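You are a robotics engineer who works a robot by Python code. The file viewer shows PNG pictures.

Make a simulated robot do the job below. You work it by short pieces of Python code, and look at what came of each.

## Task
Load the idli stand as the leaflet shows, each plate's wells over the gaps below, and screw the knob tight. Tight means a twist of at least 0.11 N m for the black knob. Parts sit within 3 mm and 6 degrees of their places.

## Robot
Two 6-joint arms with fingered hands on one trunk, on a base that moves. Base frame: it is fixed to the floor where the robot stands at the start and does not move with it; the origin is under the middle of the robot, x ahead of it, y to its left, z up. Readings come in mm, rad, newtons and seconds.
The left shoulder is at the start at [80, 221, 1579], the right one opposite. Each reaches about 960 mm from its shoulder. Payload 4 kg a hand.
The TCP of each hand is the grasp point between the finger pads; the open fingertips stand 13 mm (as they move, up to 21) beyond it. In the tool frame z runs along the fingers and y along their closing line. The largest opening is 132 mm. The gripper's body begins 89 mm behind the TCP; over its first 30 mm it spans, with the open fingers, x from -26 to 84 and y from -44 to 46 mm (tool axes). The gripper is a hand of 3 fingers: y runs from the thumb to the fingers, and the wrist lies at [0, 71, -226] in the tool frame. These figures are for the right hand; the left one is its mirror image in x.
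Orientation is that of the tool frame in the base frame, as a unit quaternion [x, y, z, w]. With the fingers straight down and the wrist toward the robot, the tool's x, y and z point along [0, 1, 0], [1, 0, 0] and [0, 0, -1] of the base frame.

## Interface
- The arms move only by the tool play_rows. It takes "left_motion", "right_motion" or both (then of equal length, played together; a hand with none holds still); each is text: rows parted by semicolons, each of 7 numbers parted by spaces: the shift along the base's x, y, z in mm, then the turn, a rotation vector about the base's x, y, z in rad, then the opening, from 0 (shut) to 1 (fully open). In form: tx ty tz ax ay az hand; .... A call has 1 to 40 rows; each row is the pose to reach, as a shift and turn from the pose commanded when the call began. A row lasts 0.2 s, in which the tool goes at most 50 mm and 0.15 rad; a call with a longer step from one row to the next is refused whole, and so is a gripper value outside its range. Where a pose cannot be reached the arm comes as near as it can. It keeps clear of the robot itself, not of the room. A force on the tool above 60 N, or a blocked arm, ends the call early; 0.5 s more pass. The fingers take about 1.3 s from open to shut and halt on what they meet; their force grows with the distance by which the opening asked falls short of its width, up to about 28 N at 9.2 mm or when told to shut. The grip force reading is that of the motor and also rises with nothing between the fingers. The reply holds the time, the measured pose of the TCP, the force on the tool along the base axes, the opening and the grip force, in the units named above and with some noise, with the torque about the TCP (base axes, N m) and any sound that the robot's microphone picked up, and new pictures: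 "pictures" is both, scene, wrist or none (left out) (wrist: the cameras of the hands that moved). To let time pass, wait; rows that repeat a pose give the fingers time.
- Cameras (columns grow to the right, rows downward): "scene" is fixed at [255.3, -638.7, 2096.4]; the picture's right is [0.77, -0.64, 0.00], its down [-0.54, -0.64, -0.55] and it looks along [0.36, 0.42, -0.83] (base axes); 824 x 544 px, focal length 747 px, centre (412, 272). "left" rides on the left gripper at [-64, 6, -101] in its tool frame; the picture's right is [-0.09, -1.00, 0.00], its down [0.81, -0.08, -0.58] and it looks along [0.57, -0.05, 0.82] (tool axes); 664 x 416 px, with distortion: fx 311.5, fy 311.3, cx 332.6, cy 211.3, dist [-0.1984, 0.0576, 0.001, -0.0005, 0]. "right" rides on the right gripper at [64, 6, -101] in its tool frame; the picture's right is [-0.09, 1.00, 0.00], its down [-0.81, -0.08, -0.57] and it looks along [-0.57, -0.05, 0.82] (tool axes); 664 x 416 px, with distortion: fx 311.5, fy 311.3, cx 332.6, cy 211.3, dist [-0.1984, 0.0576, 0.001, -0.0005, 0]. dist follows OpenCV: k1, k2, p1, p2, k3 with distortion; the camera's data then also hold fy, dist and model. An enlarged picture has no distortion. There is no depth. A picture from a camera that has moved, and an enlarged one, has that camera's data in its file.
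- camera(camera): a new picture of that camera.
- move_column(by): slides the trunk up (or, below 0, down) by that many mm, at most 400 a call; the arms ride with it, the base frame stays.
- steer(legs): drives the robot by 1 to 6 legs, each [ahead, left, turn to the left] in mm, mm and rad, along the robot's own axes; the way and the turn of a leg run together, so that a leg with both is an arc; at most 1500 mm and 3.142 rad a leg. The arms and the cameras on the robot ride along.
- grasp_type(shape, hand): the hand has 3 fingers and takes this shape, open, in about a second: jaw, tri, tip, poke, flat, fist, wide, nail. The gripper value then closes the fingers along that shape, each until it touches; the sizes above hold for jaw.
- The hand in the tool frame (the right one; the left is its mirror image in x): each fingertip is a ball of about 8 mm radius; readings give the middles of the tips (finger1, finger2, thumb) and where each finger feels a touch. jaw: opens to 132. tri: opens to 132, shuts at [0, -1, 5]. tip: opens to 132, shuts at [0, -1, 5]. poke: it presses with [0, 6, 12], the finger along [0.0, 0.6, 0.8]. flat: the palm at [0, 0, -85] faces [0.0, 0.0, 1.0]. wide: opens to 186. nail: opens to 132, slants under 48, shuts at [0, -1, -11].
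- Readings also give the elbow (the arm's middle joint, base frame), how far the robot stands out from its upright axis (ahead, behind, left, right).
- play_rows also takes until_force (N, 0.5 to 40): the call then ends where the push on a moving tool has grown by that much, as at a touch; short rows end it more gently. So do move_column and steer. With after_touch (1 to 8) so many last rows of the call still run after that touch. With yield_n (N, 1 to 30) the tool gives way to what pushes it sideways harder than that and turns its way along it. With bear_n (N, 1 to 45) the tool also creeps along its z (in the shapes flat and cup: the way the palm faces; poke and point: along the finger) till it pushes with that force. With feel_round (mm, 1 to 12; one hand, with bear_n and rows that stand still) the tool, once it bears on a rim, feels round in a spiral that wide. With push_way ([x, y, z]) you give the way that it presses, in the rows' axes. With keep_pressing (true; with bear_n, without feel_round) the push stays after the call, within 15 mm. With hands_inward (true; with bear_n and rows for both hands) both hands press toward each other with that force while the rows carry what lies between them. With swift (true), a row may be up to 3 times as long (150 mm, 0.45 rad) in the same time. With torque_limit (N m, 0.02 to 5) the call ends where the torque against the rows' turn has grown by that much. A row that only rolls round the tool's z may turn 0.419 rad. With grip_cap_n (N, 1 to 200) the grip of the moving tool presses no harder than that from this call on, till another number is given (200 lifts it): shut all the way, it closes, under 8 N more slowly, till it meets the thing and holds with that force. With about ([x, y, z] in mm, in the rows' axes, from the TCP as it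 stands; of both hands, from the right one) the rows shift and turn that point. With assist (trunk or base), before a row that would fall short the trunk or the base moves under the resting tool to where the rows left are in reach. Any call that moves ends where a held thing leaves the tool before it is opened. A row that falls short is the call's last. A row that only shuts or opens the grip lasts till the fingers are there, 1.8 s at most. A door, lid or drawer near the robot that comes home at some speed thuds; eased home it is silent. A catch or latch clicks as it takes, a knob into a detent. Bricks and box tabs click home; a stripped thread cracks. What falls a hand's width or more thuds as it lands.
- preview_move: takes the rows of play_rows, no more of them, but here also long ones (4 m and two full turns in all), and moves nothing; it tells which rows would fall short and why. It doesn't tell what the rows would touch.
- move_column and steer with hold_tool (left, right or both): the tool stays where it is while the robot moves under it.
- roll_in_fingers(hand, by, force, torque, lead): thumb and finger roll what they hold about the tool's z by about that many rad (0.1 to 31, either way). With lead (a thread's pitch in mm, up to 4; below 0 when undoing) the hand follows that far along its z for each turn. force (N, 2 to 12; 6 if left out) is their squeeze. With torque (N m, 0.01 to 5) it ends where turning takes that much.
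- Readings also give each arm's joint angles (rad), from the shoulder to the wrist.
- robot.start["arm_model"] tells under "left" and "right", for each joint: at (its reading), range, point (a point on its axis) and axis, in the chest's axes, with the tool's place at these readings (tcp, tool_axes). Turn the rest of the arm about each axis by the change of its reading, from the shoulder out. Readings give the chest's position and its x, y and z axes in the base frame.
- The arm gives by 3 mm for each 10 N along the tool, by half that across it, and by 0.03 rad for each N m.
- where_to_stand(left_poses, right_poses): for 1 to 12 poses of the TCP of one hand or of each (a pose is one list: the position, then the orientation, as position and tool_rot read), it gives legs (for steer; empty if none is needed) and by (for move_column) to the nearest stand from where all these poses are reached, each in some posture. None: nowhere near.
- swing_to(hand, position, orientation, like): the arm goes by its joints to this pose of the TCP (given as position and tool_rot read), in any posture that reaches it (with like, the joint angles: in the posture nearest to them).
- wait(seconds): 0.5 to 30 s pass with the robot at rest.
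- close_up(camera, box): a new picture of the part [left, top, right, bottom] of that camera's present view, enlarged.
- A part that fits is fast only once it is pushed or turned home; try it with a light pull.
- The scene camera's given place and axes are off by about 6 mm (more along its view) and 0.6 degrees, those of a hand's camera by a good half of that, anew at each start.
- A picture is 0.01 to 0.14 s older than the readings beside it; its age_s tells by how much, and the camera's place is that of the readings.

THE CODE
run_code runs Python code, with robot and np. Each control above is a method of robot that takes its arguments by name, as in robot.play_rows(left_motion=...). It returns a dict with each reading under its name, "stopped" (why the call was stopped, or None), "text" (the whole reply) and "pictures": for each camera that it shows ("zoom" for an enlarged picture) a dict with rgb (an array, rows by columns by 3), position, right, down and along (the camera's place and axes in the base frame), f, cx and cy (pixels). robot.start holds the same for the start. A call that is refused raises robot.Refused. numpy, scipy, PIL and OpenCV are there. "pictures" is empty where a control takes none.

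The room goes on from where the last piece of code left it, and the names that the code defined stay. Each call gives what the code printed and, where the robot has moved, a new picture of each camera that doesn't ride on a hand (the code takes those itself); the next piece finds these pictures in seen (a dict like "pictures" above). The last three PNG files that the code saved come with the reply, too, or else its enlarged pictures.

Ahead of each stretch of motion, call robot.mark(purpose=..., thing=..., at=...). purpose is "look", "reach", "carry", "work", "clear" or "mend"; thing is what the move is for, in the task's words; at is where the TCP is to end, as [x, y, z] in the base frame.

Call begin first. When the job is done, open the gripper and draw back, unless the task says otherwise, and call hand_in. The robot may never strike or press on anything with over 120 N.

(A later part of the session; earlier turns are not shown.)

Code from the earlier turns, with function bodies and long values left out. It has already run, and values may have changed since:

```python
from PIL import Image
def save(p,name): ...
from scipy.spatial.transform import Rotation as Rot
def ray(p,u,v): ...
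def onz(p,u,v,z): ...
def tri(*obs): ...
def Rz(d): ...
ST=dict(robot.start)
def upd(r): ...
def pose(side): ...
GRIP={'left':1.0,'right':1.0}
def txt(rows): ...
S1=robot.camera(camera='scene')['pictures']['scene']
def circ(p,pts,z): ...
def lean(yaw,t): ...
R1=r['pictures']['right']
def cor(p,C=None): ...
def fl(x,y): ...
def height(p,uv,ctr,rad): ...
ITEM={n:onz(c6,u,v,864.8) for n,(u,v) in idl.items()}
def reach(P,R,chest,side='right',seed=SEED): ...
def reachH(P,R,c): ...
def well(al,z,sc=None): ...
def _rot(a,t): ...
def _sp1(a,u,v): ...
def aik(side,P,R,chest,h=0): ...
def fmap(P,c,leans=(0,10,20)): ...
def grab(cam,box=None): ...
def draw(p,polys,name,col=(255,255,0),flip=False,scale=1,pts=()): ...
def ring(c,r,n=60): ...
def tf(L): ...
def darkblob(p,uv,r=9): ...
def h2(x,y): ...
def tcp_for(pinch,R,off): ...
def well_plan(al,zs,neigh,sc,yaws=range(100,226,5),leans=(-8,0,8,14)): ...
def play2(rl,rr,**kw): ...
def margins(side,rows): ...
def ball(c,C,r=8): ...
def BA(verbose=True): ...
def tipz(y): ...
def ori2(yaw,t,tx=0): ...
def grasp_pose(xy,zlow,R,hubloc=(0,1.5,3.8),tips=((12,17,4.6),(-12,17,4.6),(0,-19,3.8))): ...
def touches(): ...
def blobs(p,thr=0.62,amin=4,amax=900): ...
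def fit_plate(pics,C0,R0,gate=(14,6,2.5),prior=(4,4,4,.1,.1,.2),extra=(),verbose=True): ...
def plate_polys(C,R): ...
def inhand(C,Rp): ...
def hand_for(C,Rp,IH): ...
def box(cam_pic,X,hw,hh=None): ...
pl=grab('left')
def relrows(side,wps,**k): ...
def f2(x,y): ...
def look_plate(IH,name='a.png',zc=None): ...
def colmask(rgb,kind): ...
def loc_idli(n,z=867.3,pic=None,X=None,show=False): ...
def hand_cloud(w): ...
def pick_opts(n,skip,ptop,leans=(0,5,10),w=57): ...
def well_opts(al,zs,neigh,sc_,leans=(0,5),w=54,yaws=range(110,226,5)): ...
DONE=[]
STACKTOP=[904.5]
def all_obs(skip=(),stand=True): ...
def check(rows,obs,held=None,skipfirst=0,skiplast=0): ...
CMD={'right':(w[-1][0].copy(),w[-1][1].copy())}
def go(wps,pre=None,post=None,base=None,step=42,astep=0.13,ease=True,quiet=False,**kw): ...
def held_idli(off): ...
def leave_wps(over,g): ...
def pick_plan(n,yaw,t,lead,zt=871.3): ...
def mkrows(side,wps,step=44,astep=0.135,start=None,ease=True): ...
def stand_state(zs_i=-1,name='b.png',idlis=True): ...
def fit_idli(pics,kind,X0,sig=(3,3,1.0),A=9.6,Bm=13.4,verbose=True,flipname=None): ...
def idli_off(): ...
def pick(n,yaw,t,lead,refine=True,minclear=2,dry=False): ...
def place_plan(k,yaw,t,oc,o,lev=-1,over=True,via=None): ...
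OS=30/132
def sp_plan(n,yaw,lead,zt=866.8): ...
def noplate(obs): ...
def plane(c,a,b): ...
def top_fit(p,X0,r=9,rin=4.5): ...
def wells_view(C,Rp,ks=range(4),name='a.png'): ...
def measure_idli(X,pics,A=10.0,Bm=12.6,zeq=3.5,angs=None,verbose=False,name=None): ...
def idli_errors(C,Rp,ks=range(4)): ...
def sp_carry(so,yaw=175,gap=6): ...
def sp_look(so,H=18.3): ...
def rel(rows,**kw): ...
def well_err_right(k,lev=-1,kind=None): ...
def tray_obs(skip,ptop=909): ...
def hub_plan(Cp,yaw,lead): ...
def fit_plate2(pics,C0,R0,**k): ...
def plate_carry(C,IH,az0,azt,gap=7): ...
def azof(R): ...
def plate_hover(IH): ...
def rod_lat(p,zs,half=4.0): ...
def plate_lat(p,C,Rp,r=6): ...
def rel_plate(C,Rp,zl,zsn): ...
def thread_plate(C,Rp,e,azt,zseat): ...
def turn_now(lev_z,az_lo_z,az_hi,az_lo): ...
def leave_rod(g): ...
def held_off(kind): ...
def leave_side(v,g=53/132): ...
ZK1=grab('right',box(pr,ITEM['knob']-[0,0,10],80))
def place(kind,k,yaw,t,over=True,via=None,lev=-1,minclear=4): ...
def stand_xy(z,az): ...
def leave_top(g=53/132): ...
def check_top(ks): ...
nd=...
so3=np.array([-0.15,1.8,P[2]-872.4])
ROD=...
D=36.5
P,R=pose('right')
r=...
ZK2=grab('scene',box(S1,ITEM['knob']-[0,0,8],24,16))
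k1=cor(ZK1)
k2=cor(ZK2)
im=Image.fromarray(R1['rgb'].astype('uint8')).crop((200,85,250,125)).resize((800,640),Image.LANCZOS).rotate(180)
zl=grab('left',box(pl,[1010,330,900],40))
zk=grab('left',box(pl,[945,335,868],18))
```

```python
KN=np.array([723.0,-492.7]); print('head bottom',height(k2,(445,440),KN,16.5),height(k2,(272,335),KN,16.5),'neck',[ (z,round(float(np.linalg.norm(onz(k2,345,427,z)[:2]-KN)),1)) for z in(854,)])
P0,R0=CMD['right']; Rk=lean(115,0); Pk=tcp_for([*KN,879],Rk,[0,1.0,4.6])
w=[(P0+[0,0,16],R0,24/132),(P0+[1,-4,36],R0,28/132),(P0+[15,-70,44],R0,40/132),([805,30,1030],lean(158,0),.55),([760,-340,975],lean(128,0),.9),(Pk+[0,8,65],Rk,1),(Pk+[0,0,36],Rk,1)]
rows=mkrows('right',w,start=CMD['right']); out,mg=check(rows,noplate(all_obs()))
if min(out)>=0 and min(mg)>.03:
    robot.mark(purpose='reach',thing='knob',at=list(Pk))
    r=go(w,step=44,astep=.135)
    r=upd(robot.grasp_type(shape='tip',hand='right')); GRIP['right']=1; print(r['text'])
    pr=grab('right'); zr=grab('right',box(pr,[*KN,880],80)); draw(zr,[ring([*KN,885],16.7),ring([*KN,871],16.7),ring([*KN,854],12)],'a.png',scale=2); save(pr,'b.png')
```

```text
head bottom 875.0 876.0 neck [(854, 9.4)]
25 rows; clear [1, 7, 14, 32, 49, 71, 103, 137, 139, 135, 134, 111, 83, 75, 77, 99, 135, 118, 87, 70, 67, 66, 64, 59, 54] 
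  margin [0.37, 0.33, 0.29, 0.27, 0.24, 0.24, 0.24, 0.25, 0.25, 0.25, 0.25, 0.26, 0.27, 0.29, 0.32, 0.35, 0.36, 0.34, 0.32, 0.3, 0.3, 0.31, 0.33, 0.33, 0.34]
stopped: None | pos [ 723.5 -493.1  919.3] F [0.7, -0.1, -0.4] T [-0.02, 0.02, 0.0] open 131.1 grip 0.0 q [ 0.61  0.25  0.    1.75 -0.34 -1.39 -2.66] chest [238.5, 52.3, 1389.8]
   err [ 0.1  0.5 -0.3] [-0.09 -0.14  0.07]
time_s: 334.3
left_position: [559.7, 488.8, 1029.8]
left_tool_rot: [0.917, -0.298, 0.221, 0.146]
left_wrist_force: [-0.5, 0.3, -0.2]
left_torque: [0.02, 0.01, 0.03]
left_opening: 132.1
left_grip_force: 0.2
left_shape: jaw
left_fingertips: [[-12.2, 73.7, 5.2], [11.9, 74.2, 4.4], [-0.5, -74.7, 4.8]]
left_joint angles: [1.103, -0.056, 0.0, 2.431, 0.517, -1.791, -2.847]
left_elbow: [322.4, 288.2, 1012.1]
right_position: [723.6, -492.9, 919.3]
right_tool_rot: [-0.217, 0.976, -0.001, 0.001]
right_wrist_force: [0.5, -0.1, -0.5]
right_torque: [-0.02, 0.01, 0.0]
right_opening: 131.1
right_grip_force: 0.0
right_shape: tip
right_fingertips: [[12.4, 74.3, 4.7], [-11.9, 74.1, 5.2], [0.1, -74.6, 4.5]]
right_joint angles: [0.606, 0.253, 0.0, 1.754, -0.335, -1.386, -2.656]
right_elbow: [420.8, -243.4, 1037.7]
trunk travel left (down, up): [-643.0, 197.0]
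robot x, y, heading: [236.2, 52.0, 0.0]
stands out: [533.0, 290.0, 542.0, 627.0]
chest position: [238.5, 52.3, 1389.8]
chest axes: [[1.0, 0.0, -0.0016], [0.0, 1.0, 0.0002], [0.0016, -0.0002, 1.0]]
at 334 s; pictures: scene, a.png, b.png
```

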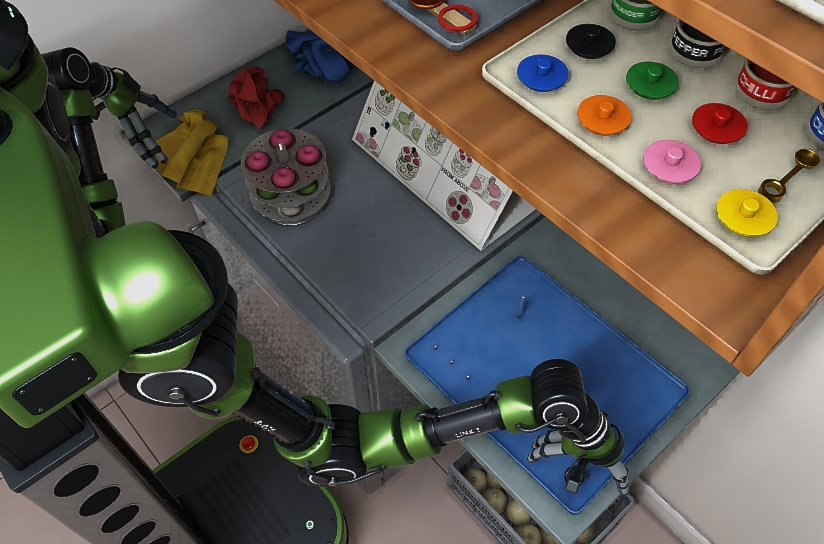

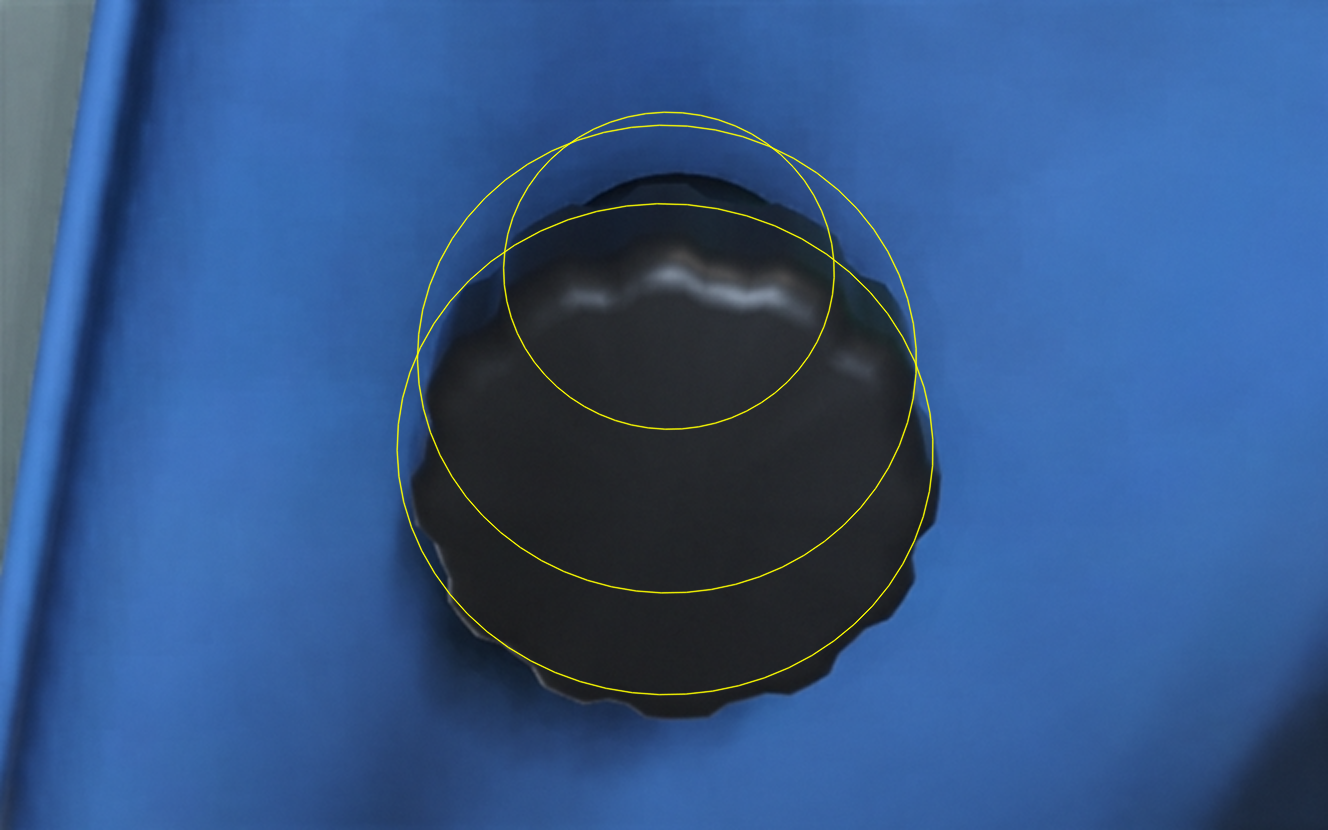

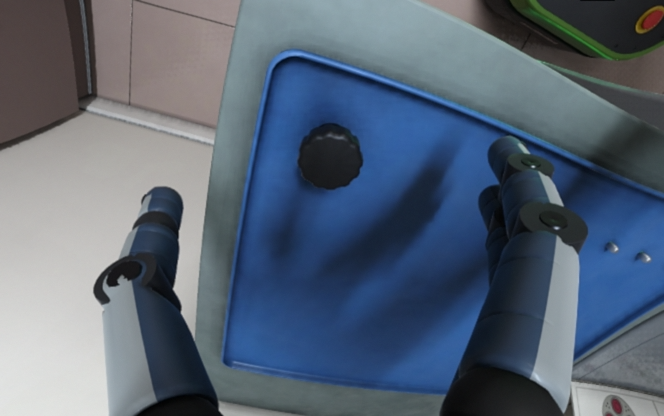

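```python
print(pose('right'), CMD['right'], GRIP)
p=grab('right')
from PIL import Image
Image.fromarray(p['rgb']).resize((1328,832)).save('r0.png')
```

```text
(array([ 723.6, -492.9,  919.3]), array([[-0.906, -0.424,  0.002],
       [-0.424,  0.906, -0.002],
       [-0.002, -0.002, -1.   ]])) (array([ 723.423, -493.606,  919.6  ]), array([[-0.906, -0.423,  0.   ],
       [-0.423,  0.906,  0.   ],
       [ 0.   ,  0.   , -1.   ]])) {'left': 1.0, 'right': 1}
at 334 s; pictures: r0.png
```

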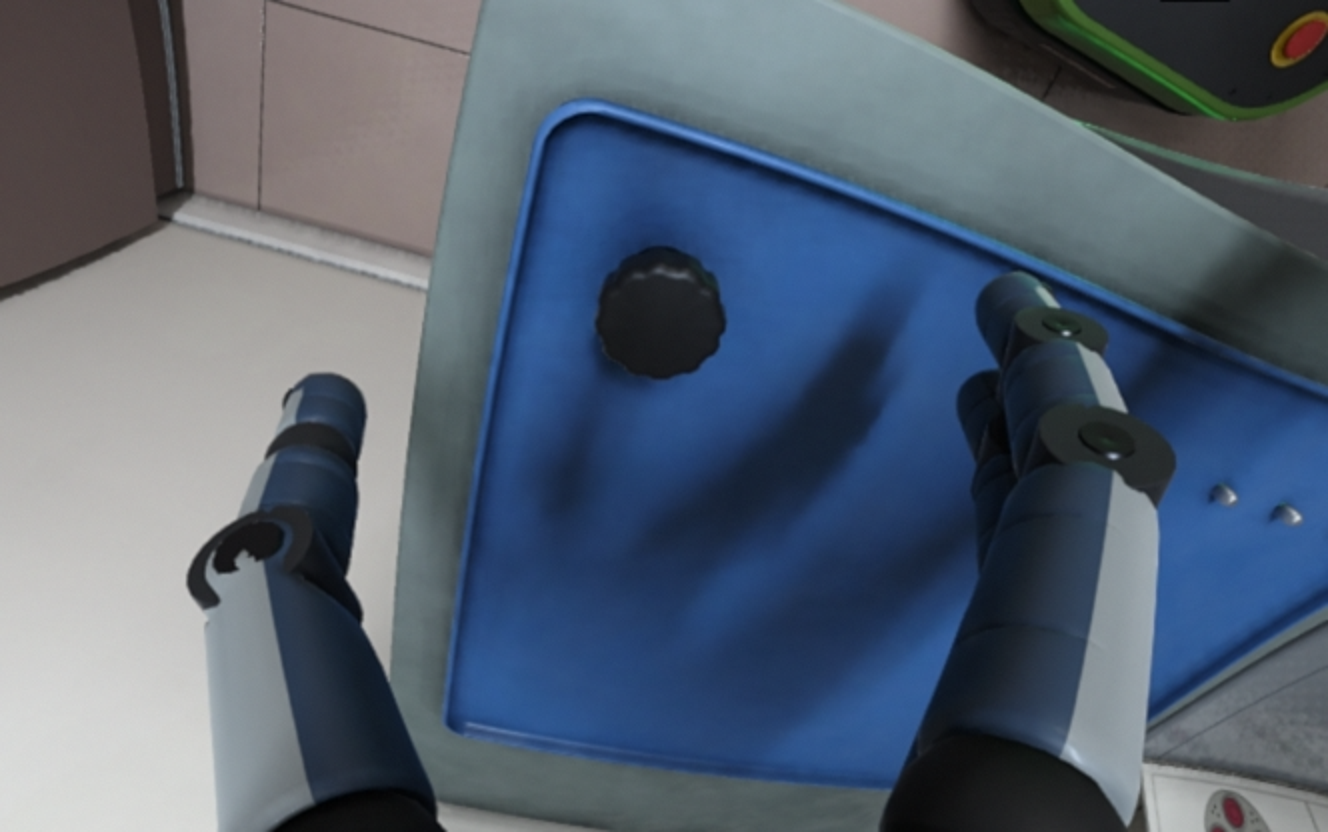

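```python
KN2=np.array([724.3,-491.5])
pr=grab('right'); zr=grab('right',box(pr,[*KN2,880],65))
polys=[ring([*KN2,887],14),ring([*KN2,884],16.6),ring([*KN2,876],16.6),ring([*KN2,854],9.5)]
draw(zr,polys,'a.png',scale=2)
zs=grab('scene',box(S1,[*KN2,872],36)); draw(zs,polys,'b.png',scale=1.5)
im=(np.clip((zr['rgb']/255.)**0.5,0,1)*255).astype('uint8'); Image.fromarray(im).resize((1328,832)).save('c.png')
print(ST['right_fingertips'])
```

```text
[[12.4, 74.3, 4.7], [-11.9, 74.1, 5.2], [0.1, -74.6, 4.5]]
at 334 s; pictures: a.png, b.png, c.png
```

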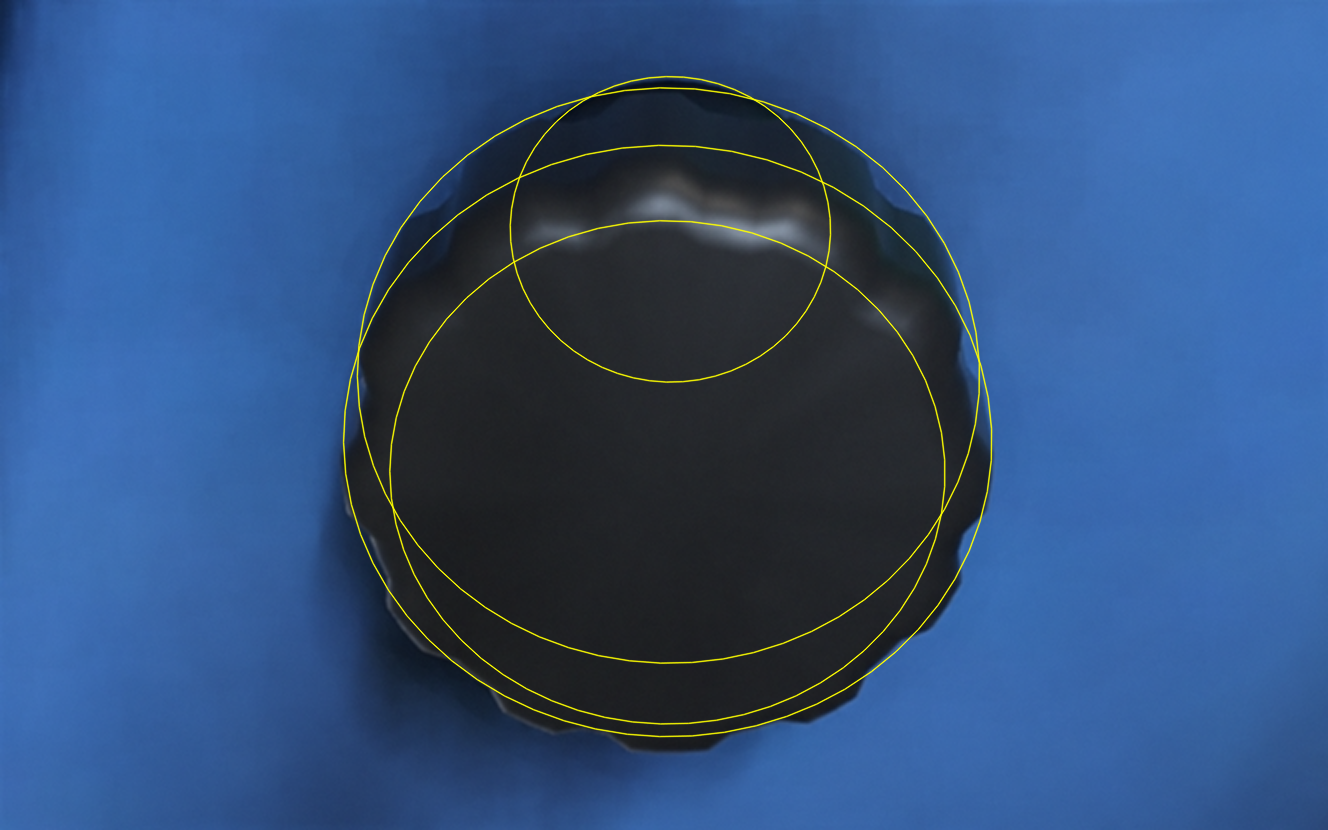

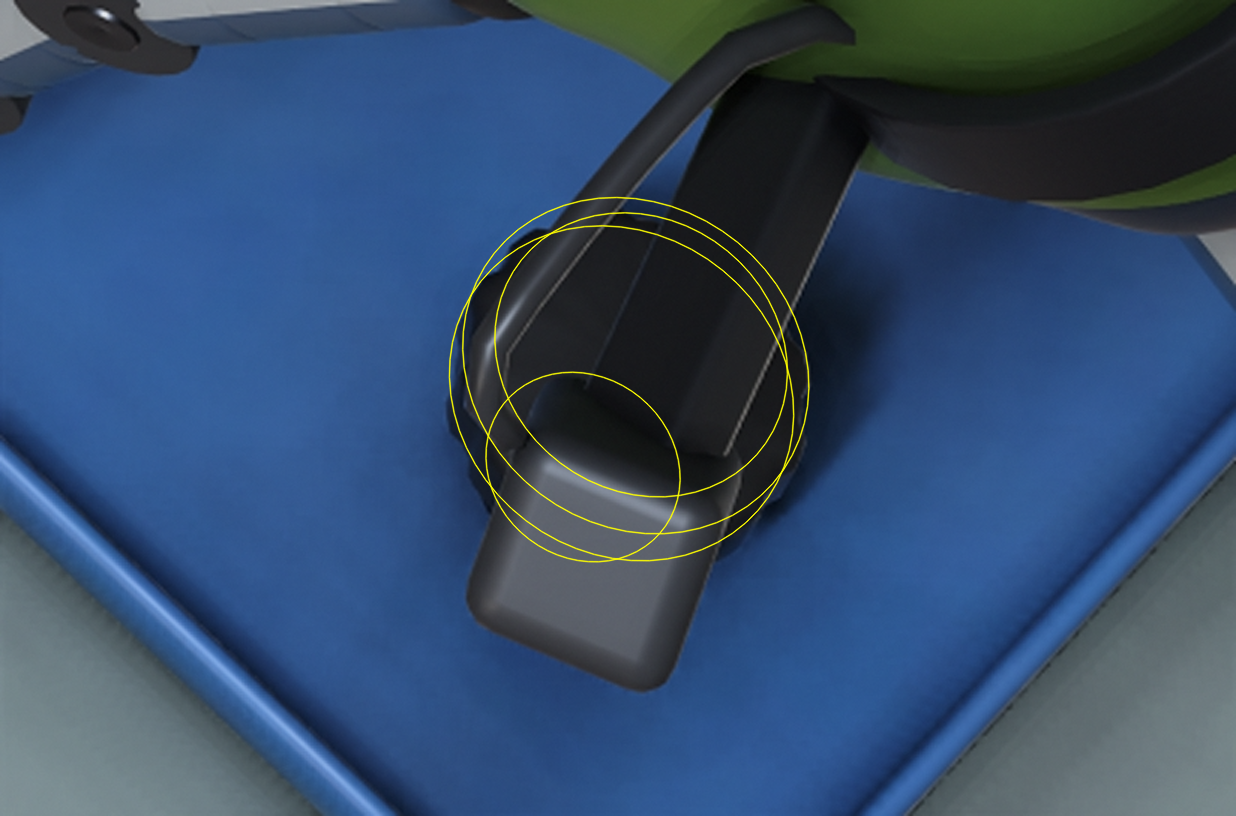

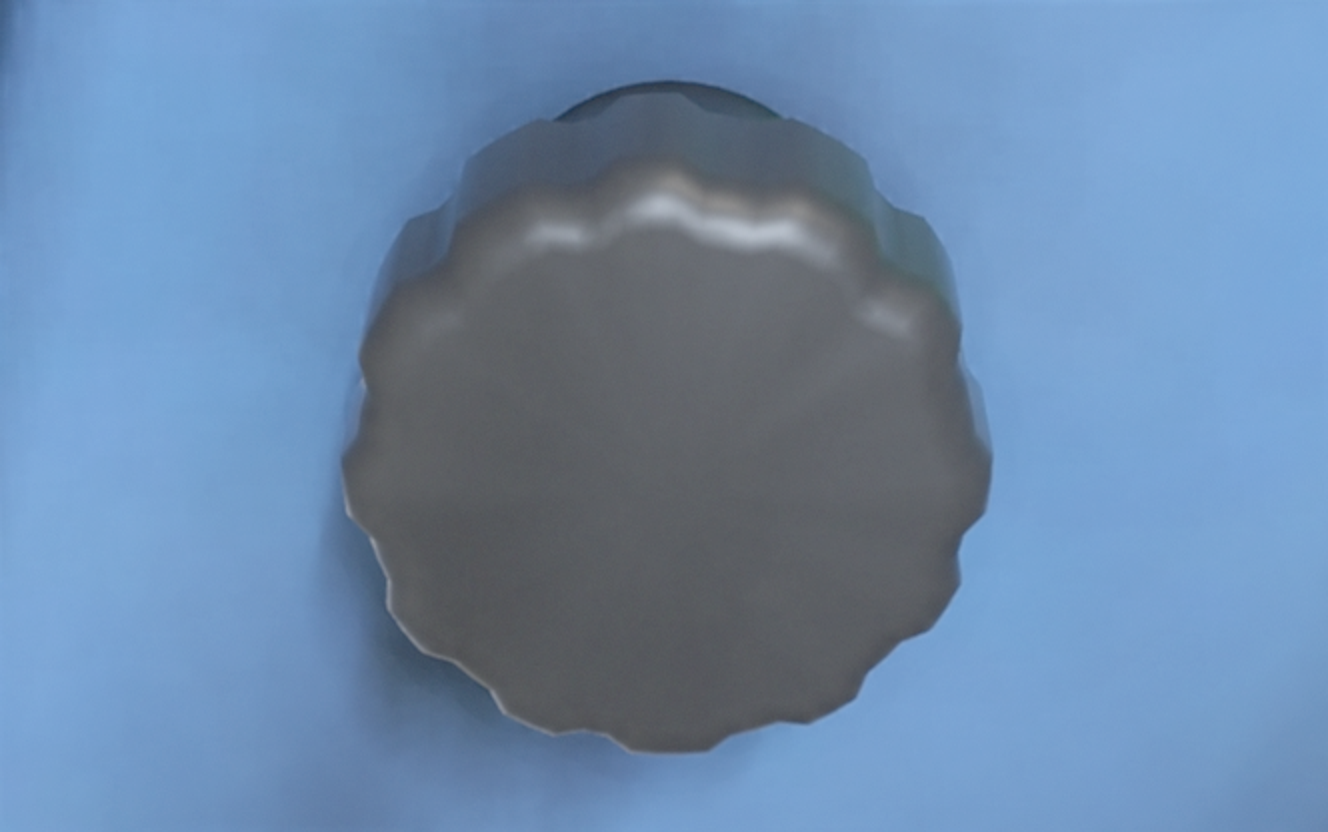

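```python
zr_hi=zr
KN2=np.array([724.6,-491.4])
Pk=tcp_for([*KN2,880.5],Rk,[0,0,4.6])
robot.mark(purpose='reach',thing='knob',at=[float(x) for x in Pk])
P0=CMD['right'][0]
d=Pk-P0
rows=[np.r_[d*[1,1,0]*.4+[0,0,-2],0,0,0,.85],np.r_[d*[1,1,0]*.8+[0,0,-7],0,0,0,.7],np.r_[d*[1,1,0]+[0,0,-14],0,0,0,.55],np.r_[d*[1,1,0]+[0,0,-22],0,0,0,.42],np.r_[d*[1,1,0]+[0,0,-29],0,0,0,.37],np.r_[d,0,0,0,.37]]
r=rel(rows)
print(ST['right_fingertips'],ST.get('right_touch'))
pr=grab('right'); zr=grab('right',box(pr,[*KN2,880],110))
polys=[ring([*KN2,887],14),ring([*KN2,884],16.6),ring([*KN2,876],16.6),ring([*KN2,854],9.5)]
P,R=pose('right')
draw(zr,polys,'a.png',scale=2,pts=[P+R@np.array(t) for t in ST['right_fingertips']])
im=(np.clip((zr['rgb']/255.)**0.5,0,1)*255).astype('uint8'); Image.fromarray(im).resize((1328,832)).save('c.png')
zr_lo=zr
```

```text
stopped: None | pos [ 724.4 -490.5  885.3] F [0.8, 0.0, -0.6] T [0.0, 0.01, 0.0] open 48.9 grip 0.1 q [ 0.6   0.23  0.    1.68 -0.35 -1.3  -2.62] chest [238.4, 52.3, 1389.8]
[[11.4, 32.2, 5.7], [-13.3, 33.3, 5.2], [0.4, -33.2, 4.2]] [[6.7, 9.0, 4.6], [-7.4, 10.3, 5.6], [-0.7, -5.2, 3.6]]
at 336 s; pictures: scene, a.png, c.png
```

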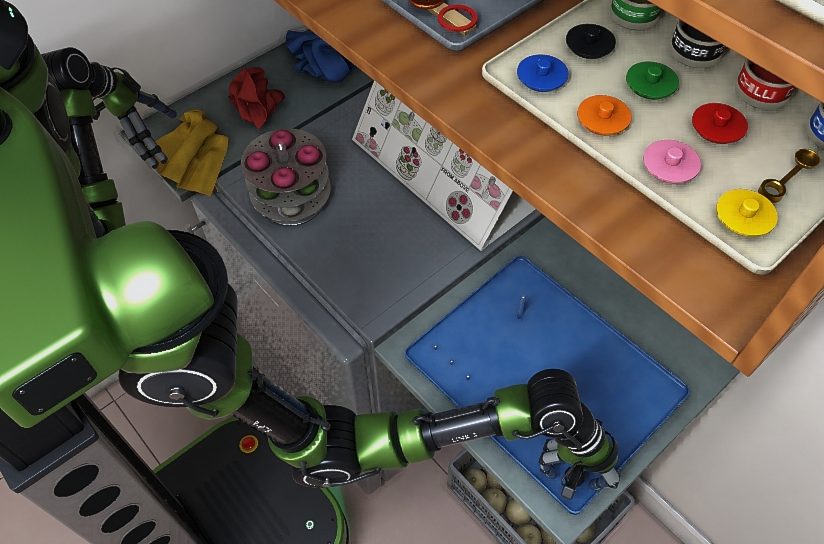

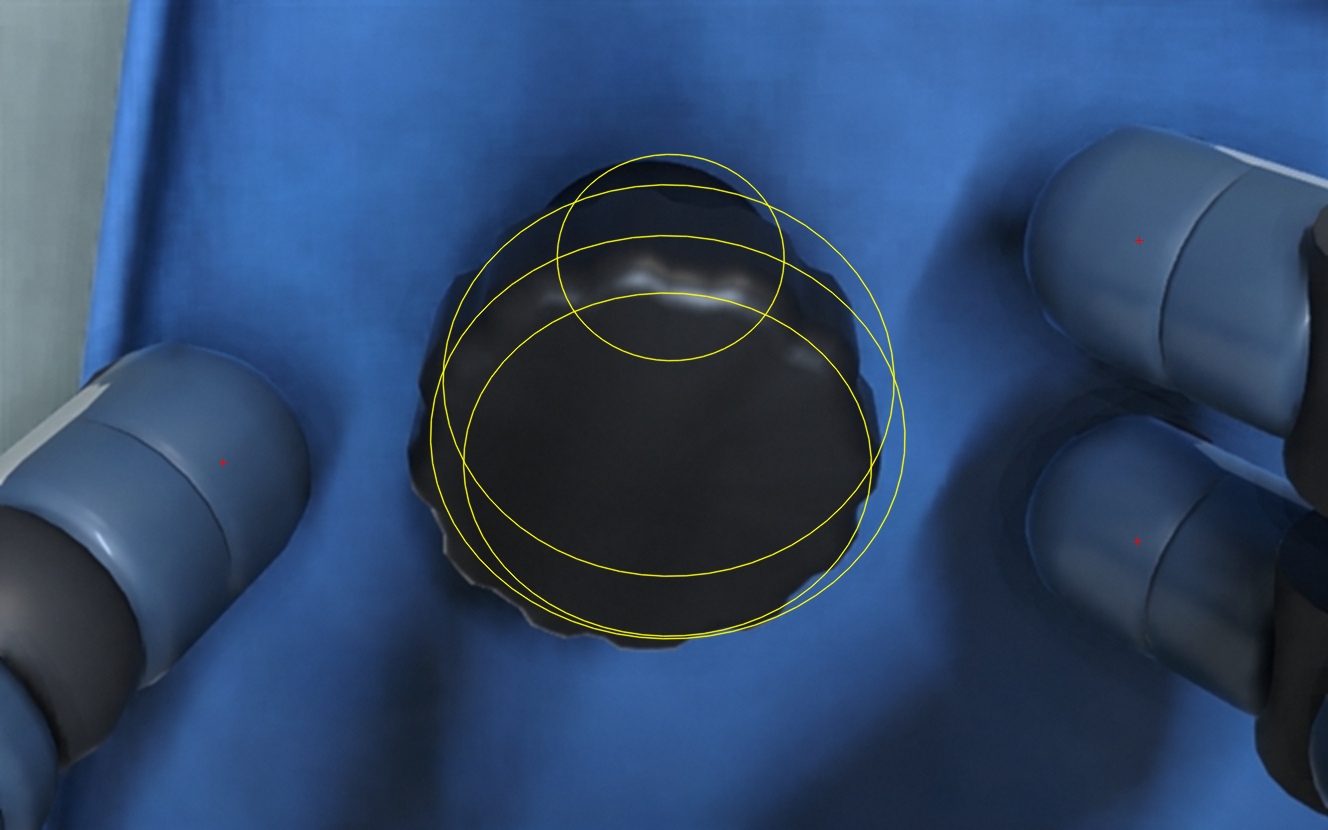

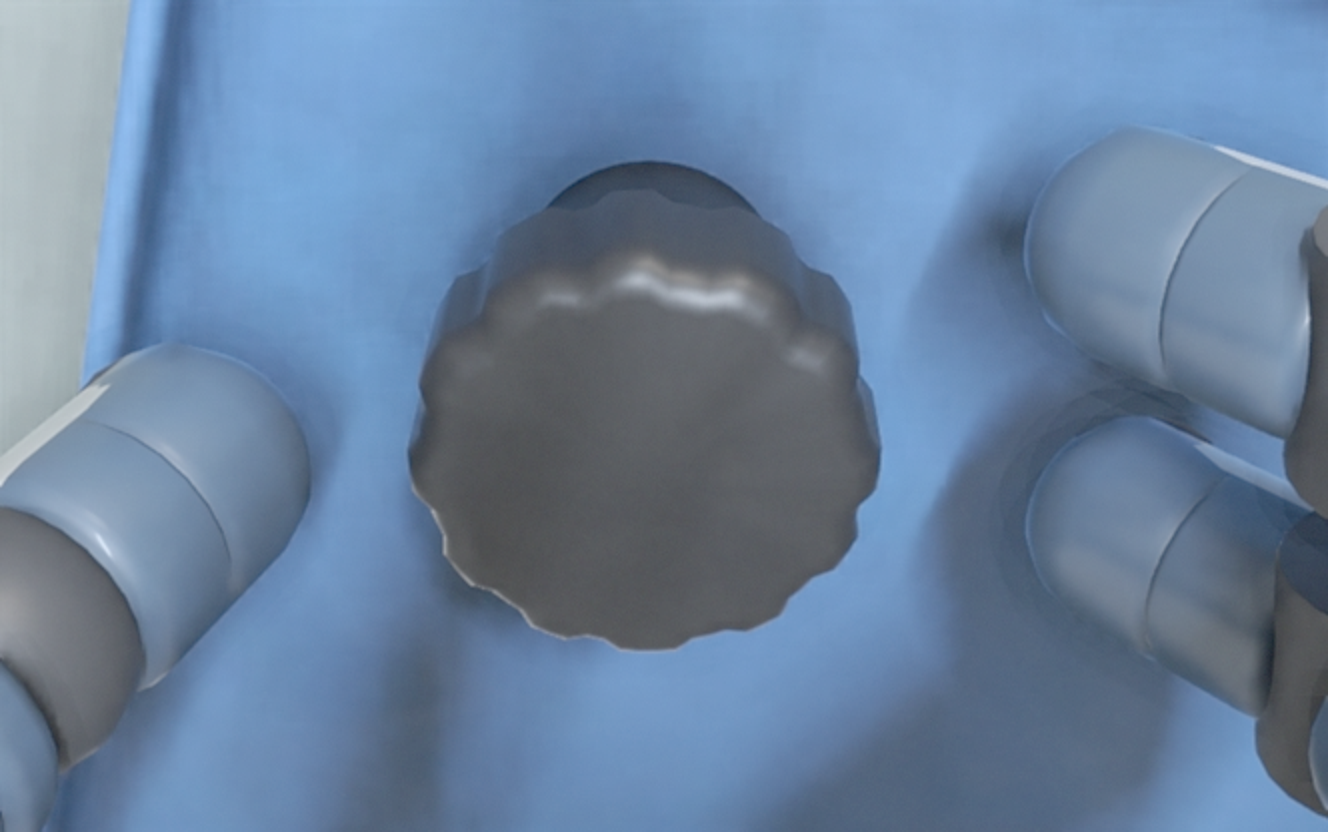

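```python
from scipy.optimize import least_squares
from scipy.ndimage import map_coordinates, gaussian_filter
print(zr_lo['rgb'].shape)
def refine(p,pts,cen,L=5):
    g=gaussian_filter(p['rgb'][:,:,2].astype(float),0.7); out=[]
    for U,V in pts:
        u,v=(U+.5)/2-.5,(V+.5)/2-.5; n=np.array([u-cen[0]/2,v-cen[1]/2]); n/=np.linalg.norm(n)
        t=np.linspace(-L,L,81); s=map_coordinates(g,[v+t*n[1],u+t*n[0]],order=1); k=np.argmax(np.gradient(s))
        out.append([u+t[k]*n[0],v+t[k]*n[1]])
    return np.array(out)
far=refine(zr_lo,[(410,462),(413,486),(444,552),(468,583),(528,624),(565,637),(620,649),(676,649),(748,630),(781,615),(835,567),(856,541),(878,484),(881,452)],(645,450),2)
near=(np.array([(613,191),(655,190),(500,233),(547,208),(455,279),(762,218),(787,234),(834,278),(850,303)])+.5)/2-.5
a=np.radians(np.linspace(-52,56,16)); neck=refine(zr_lo,np.c_[652+128*np.sin(a),278-117*np.cos(a)],(652,278))
c=cor(zr_lo)
def rad(pts,z,C): return np.array([np.linalg.norm(onz(c,u,v,z)[:2]-C) for u,v in pts])
def res(x): return np.r_[rad(far,x[3],x[:2])-x[2],rad(near,x[4],x[:2])-x[2],3*(rad(neck,854.5,x[:2])-x[5])]
s=least_squares(res,[*KN2,16.6,884,876,10]); print(s.x.round(2),s.fun.round(2))
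P,R=pose('right'); print('knob axis in tool',(R.T@(np.r_[s.x[:2],(s.x[3]+s.x[4])/2]-P)).round(2),P)
```

```text
(415, 664, 3)
[ 726.87 -492.36   16.8   882.53  873.11   10.99] [ 0.05 -0.09 -0.28 -0.05 -0.03  0.14  0.08  0.06  0.04 -0.01 -0.06 -0.01
 -0.03  0.04 -0.04 -0.09  0.1  -0.01  0.08 -0.01 -0.03  0.08  0.09 -0.09
  0.06  0.04  0.03  0.09 -0.05  0.06  0.03  0.05 -0.14 -0.03 -0.06  0.02
 -0.04  0.    0.03]
knob axis in tool [-1.45 -2.73  7.48] [ 724.4 -490.5  885.3]
at 336 s; pictures: none, as the robot has not moved
```

```python
P,R=pose('right'); d=R@np.array([-1.45,-3.1,2.3])
robot.mark(purpose='reach',thing='knob',at=[float(x) for x in CMD['right'][0]+d])
ST.pop('right_touch',None)
r=rel([np.r_[d,0,0,0,.33],np.r_[d,0,0,0,.30],np.r_[d,0,0,0,0]],grip_cap_n=14)
print(ST['right_fingertips'],ST.get('right_touch')); touches()
pr=grab('right'); P,R=pose('right'); zr=grab('right',box(pr,P+R@[0,0,5],110))
def knob_polys(P,R,o=(0,0,5)):
    f=lambda dz,r: P+(np.array(o)+ring([0,0,dz],r))@R.T
    return [f(-4.7,16.8),f(4.7,16.8),f(23.3,11)]
draw(zr,knob_polys(P,R),'a.png',scale=2,pts=[P+R@np.array(t) for t in ST['right_fingertips']])
im=(np.clip((zr['rgb']/255.)**0.5,0,1)*255).astype('uint8'); Image.fromarray(im).resize((1328,830)).save('c.png')
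```

```text
stopped: None | pos [ 728.2 -493.5  883.3] F [0.0, 0.3, 0.9] T [0.01, 0.0, 0.02] open 26.8 grip 13.8 q [ 0.6   0.24  0.    1.66 -0.35 -1.29 -2.62] chest [238.6, 52.2, 1389.8]
[[12.1, 21.8, 4.8], [-12.1, 20.7, 5.1], [-0.1, -19.1, 2.3]] [[7.0, 18.2, 5.2], [-8.2, 16.9, 5.9], [-0.4, -12.7, 4.5]]
  tip [ 708.  -478.9  878.5] normal down deg 4
  tip [ 730.4 -469.6  878.2] normal down deg 8
  tip [ 736.4 -510.8  881. ] normal down deg 19
at 338 s; pictures: scene, a.png, c.png
```

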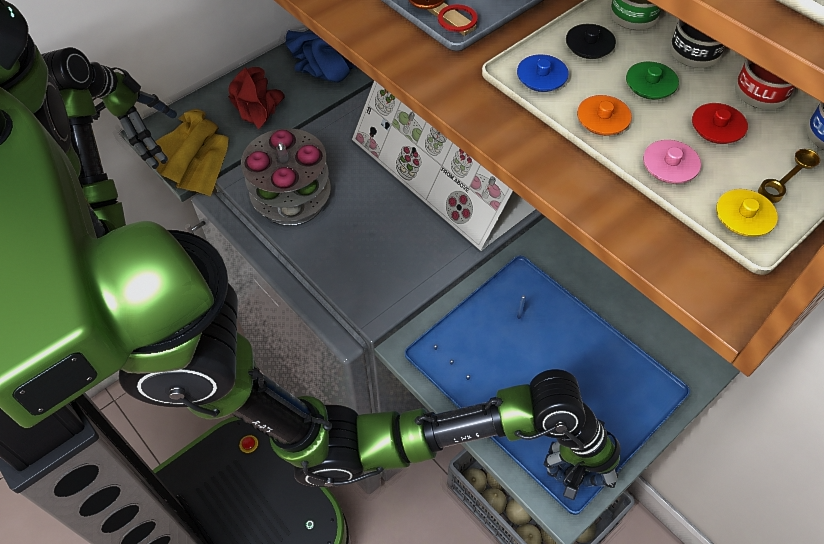

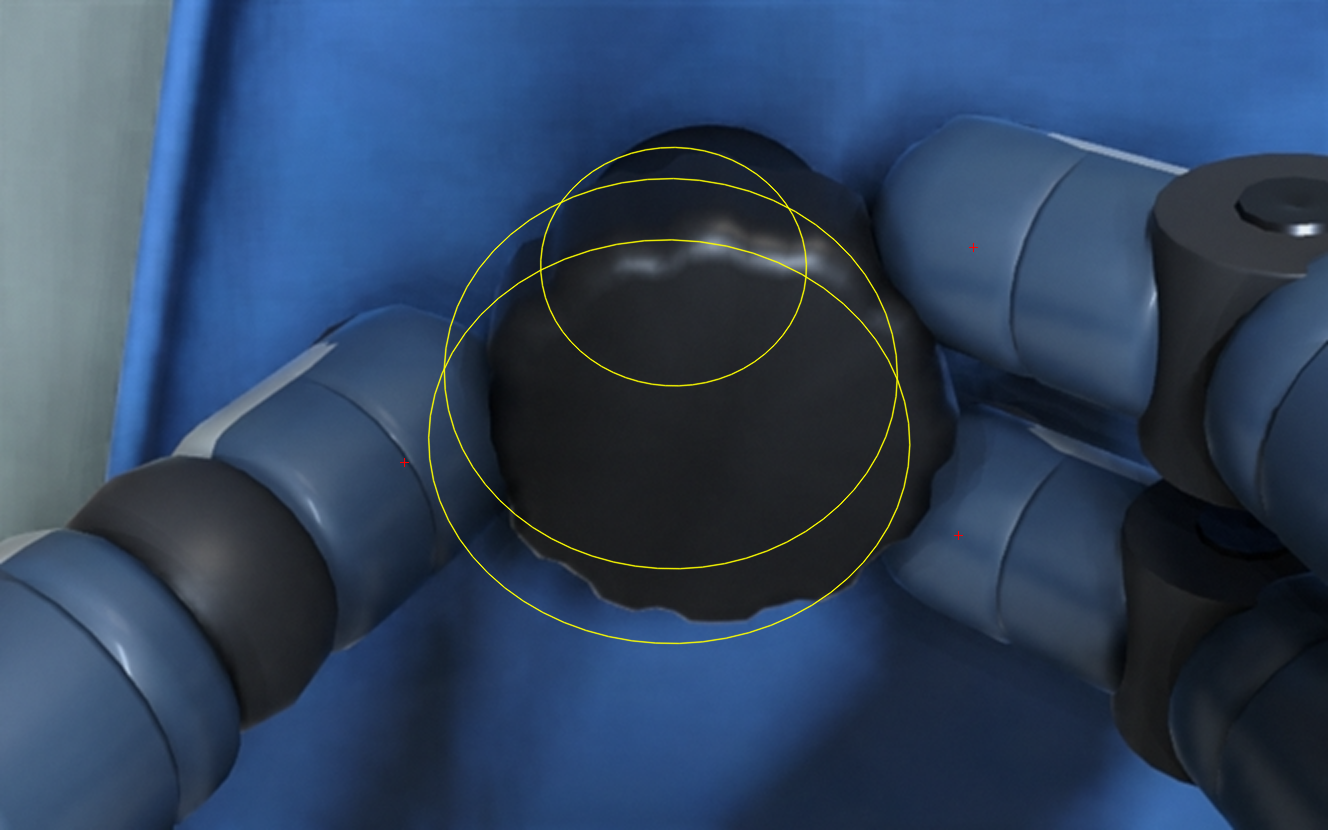

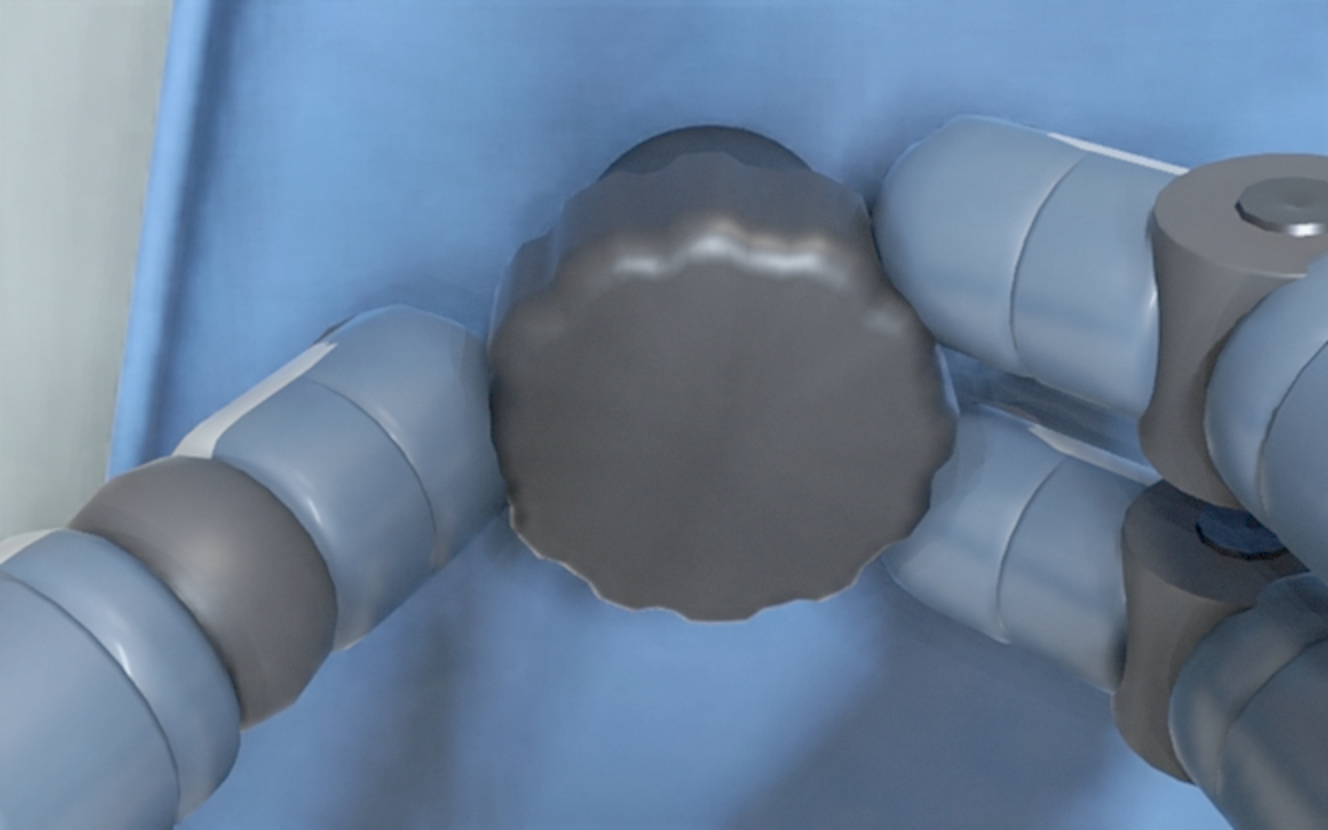

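```python
def to_tool_cam(p,P,R):
    c=cor(p); c=dict(c); c['position']=R.T@(np.array(c['position'])-P)
    for k in('right','down','along'): c[k]=R.T@np.array(c[k])
    return c
# camera in the tool frame, straight from the mount data and calibration
def toolcam(p):
    P,R=pose('right'); return to_tool_cam(p,P,R)
def knob_fit(p,far,near,neck,x0=(0,3,7,0,0),free_tilt=True):
    c=toolcam(p)
    def rr(pts,x,dz):
        Rk_=Rot.from_rotvec([x[3],x[4],0]).as_matrix(); n=Rk_[:,2]; C=x[:3]+n*dz; out=[]
        for u,v in pts:
            o,d=ray(c,u,v); X=o+d*((C-o)@n)/(d@n); out.append(np.linalg.norm(X-C))
        return np.array(out)
    f=lambda x: np.r_[rr(far,x,-4.7)-16.8,rr(near,x,4.7)-16.8,2*(rr(neck,x,23.3)-11),(0 if free_tilt else 1e3)*x[3:]]
    s=least_squares(f,np.array(x0,float)); print('centre',s.x[:3].round(2),'tilt deg',np.degrees(s.x[3:]).round(2),'rms',np.sqrt(np.mean(s.fun**2)).round(3)); return s.x
h=lambda L:(np.array(L,float)+.5)/2-.5
far=np.vstack([refine(zr,[(512,524),(540,556),(599,598),(638,611),(695,620),(748,620),(820,600),(852,584),(908,540),(929,510),(952,450),(956,420)],(722,420),2)])
near=h([(682,153),(724,152),(570,199),(615,171),(524,241),(815,172),(862,195)])
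a=np.radians(np.linspace(-50,52,16)); neck=refine(zr,np.c_[708+132*np.sin(a),246-120*np.cos(a)],(708,246))
kx=knob_fit(zr,far,near,neck); kx0=knob_fit(zr,far,near,neck,free_tilt=False)
z_grip=zr; FAR,NEAR,NECK=far,near,neck
print(DONE,STACKTOP)
```

```text
centre [1.28 3.48 5.93] tilt deg [ 1.16 -0.16] rms 0.089
centre [1.22 3.19 5.94] tilt deg [ 0. -0.] rms 0.166
['w1', 'w2', 'w3', 'w4', 'spB', 'g2', 'g4', 'g3', 'g1', 'spA', 'p4', 'p2', 'p3', 'p1', 'spC'] [1014.5]
at 338 s; pictures: none, as the robot has not moved
```

```python
DONE.append('knob')
Rkn=Rot.from_rotvec([kx[3],kx[4],0]).as_matrix(); kb=kx[:3]+Rkn[:,2]*23.3; print('bottom in tool',kb)
P0,R0=CMD['right']
Rw=lean(205,0)@Rot.from_rotvec([-0.6*kx[3],0,0]).as_matrix()
Pw=tcp_for([*ROD,1027+6],Rw,kb)
w=[(P0+[0,0,26],R0,0),(P0+[0,5,70],Rz(8)@R0,0),([(P0[0]*2+815)/3,P0[1]+120,995],lean(135,0),0),([800,40,1045],lean(172,0),0),(Pw+[16,-70,5],lean(200,0),0),(Pw+[2,-12,3],Rw,0),(Pw,Rw,0)]
rows=mkrows('right',w,step=42,astep=.13,start=CMD['right'])
held=np.vstack([kx[:3]+ring([0,0,dz],r_,12) for dz,r_ in((-6,16),(4,16),(23,11))])
check(rows,all_obs(),held=(27,held,0))
print(Pw, robot.preview_move(right_motion=txt(rows))['text'])
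```

```text
bottom in tool [ 1.216  3.006 29.221]
27 rows; clear [281, 282, 284, 267, 236, 204, 177, 151, 128, 114, 110, 111, 123, 146, 163, 163, 163, 143, 113, 82, 60, 50, 40, 22, 12, 10, 9] 
  margin [0.37, 0.32, 0.21, 0.15, 0.16, 0.17, 0.18, 0.19, 0.2, 0.21, 0.23, 0.25, 0.26, 0.27, 0.27, 0.28, 0.29, 0.29, 0.27, 0.26, 0.25, 0.24, 0.24, 0.24, 0.24, 0.25, 0.26]
[ 727.091  326.556 1062.183] every row is in reach
right fingertips at the last pose, as now bent (base frame): [[712.0, 307.0, 1057.0], [703.0, 329.0, 1057.0], [744.0, 335.0, 1059.0]]
at 338 s; pictures: scene
```

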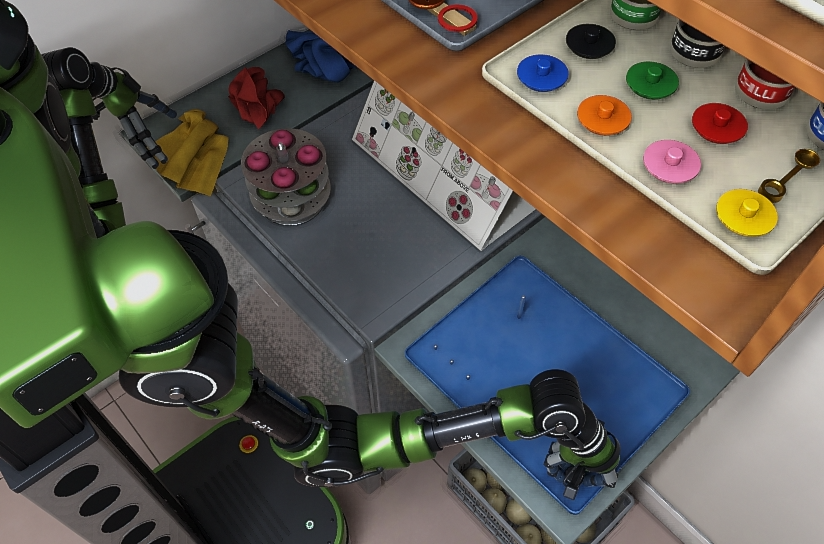

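```python
robot.mark(purpose='carry',thing='knob',at=[float(x) for x in Pw])
r=go(w)
print(ST['right_fingertips'],ST.get('right_touch'))
def kn_look(kx,hw=95):
    P,R=pose('right'); Rkn=Rot.from_rotvec([kx[3],kx[4],0]).as_matrix()
    f=lambda dz,r: P+(kx[:3]+ring([0,0,dz],r)@Rkn.T)@R.T
    B=P+R@(kx[:3]+Rkn[:,2]*23.3)
    polys=[f(-4.7,16.8),f(4.7,16.8),f(23.3,11),ring([*ROD,1027],3),ring([*ROD,1020],4),ring([*ROD,1014.5],9)]
    pr=grab('right'); zr=grab('right',box(pr,B,hw)); draw(zr,polys,'a.png',scale=2)
    zl=grab('left',box(pl,B+[0,0,3],52)); draw(zl,polys,'b.png',scale=2,flip=True); print('bottom',B.round(2),'rod',ROD)
    im=(np.clip((zl['rgb']/255.)**0.6,0,1)*255).astype('uint8')[::-1,::-1]; Image.fromarray(im).resize((im.shape[1]*2,im.shape[0]*2),Image.BICUBIC).save('c.png')
    return zr,zl,B
zr,zl,B=kn_look(kx)
```

```text
stopped: None | pos [ 726.   327.1 1061.3] F [-0.3, 0.6, 0.5] T [-0.01, 0.0, 0.01] open 26.9 grip 13.8 q [-0.93  0.71  0.    1.44 -0.31 -1.53 -2.74] chest [237.2, 55.9, 1390.9]
   err [-1.1  0.5 -0.9] [-0.   -0.03 -0.09]
[[12.1, 21.8, 4.8], [-12.1, 20.7, 5.1], [-0.6, -20.2, 3.1]] [[7.6, 17.0, 4.8], [-8.2, 17.0, 5.4], [-0.3, -14.6, 4.0]]
bottom [ 723.48  324.58 1032.12] rod [724.559 324.033]
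at 344 s; pictures: scene, a.png, b.png, c.png
```

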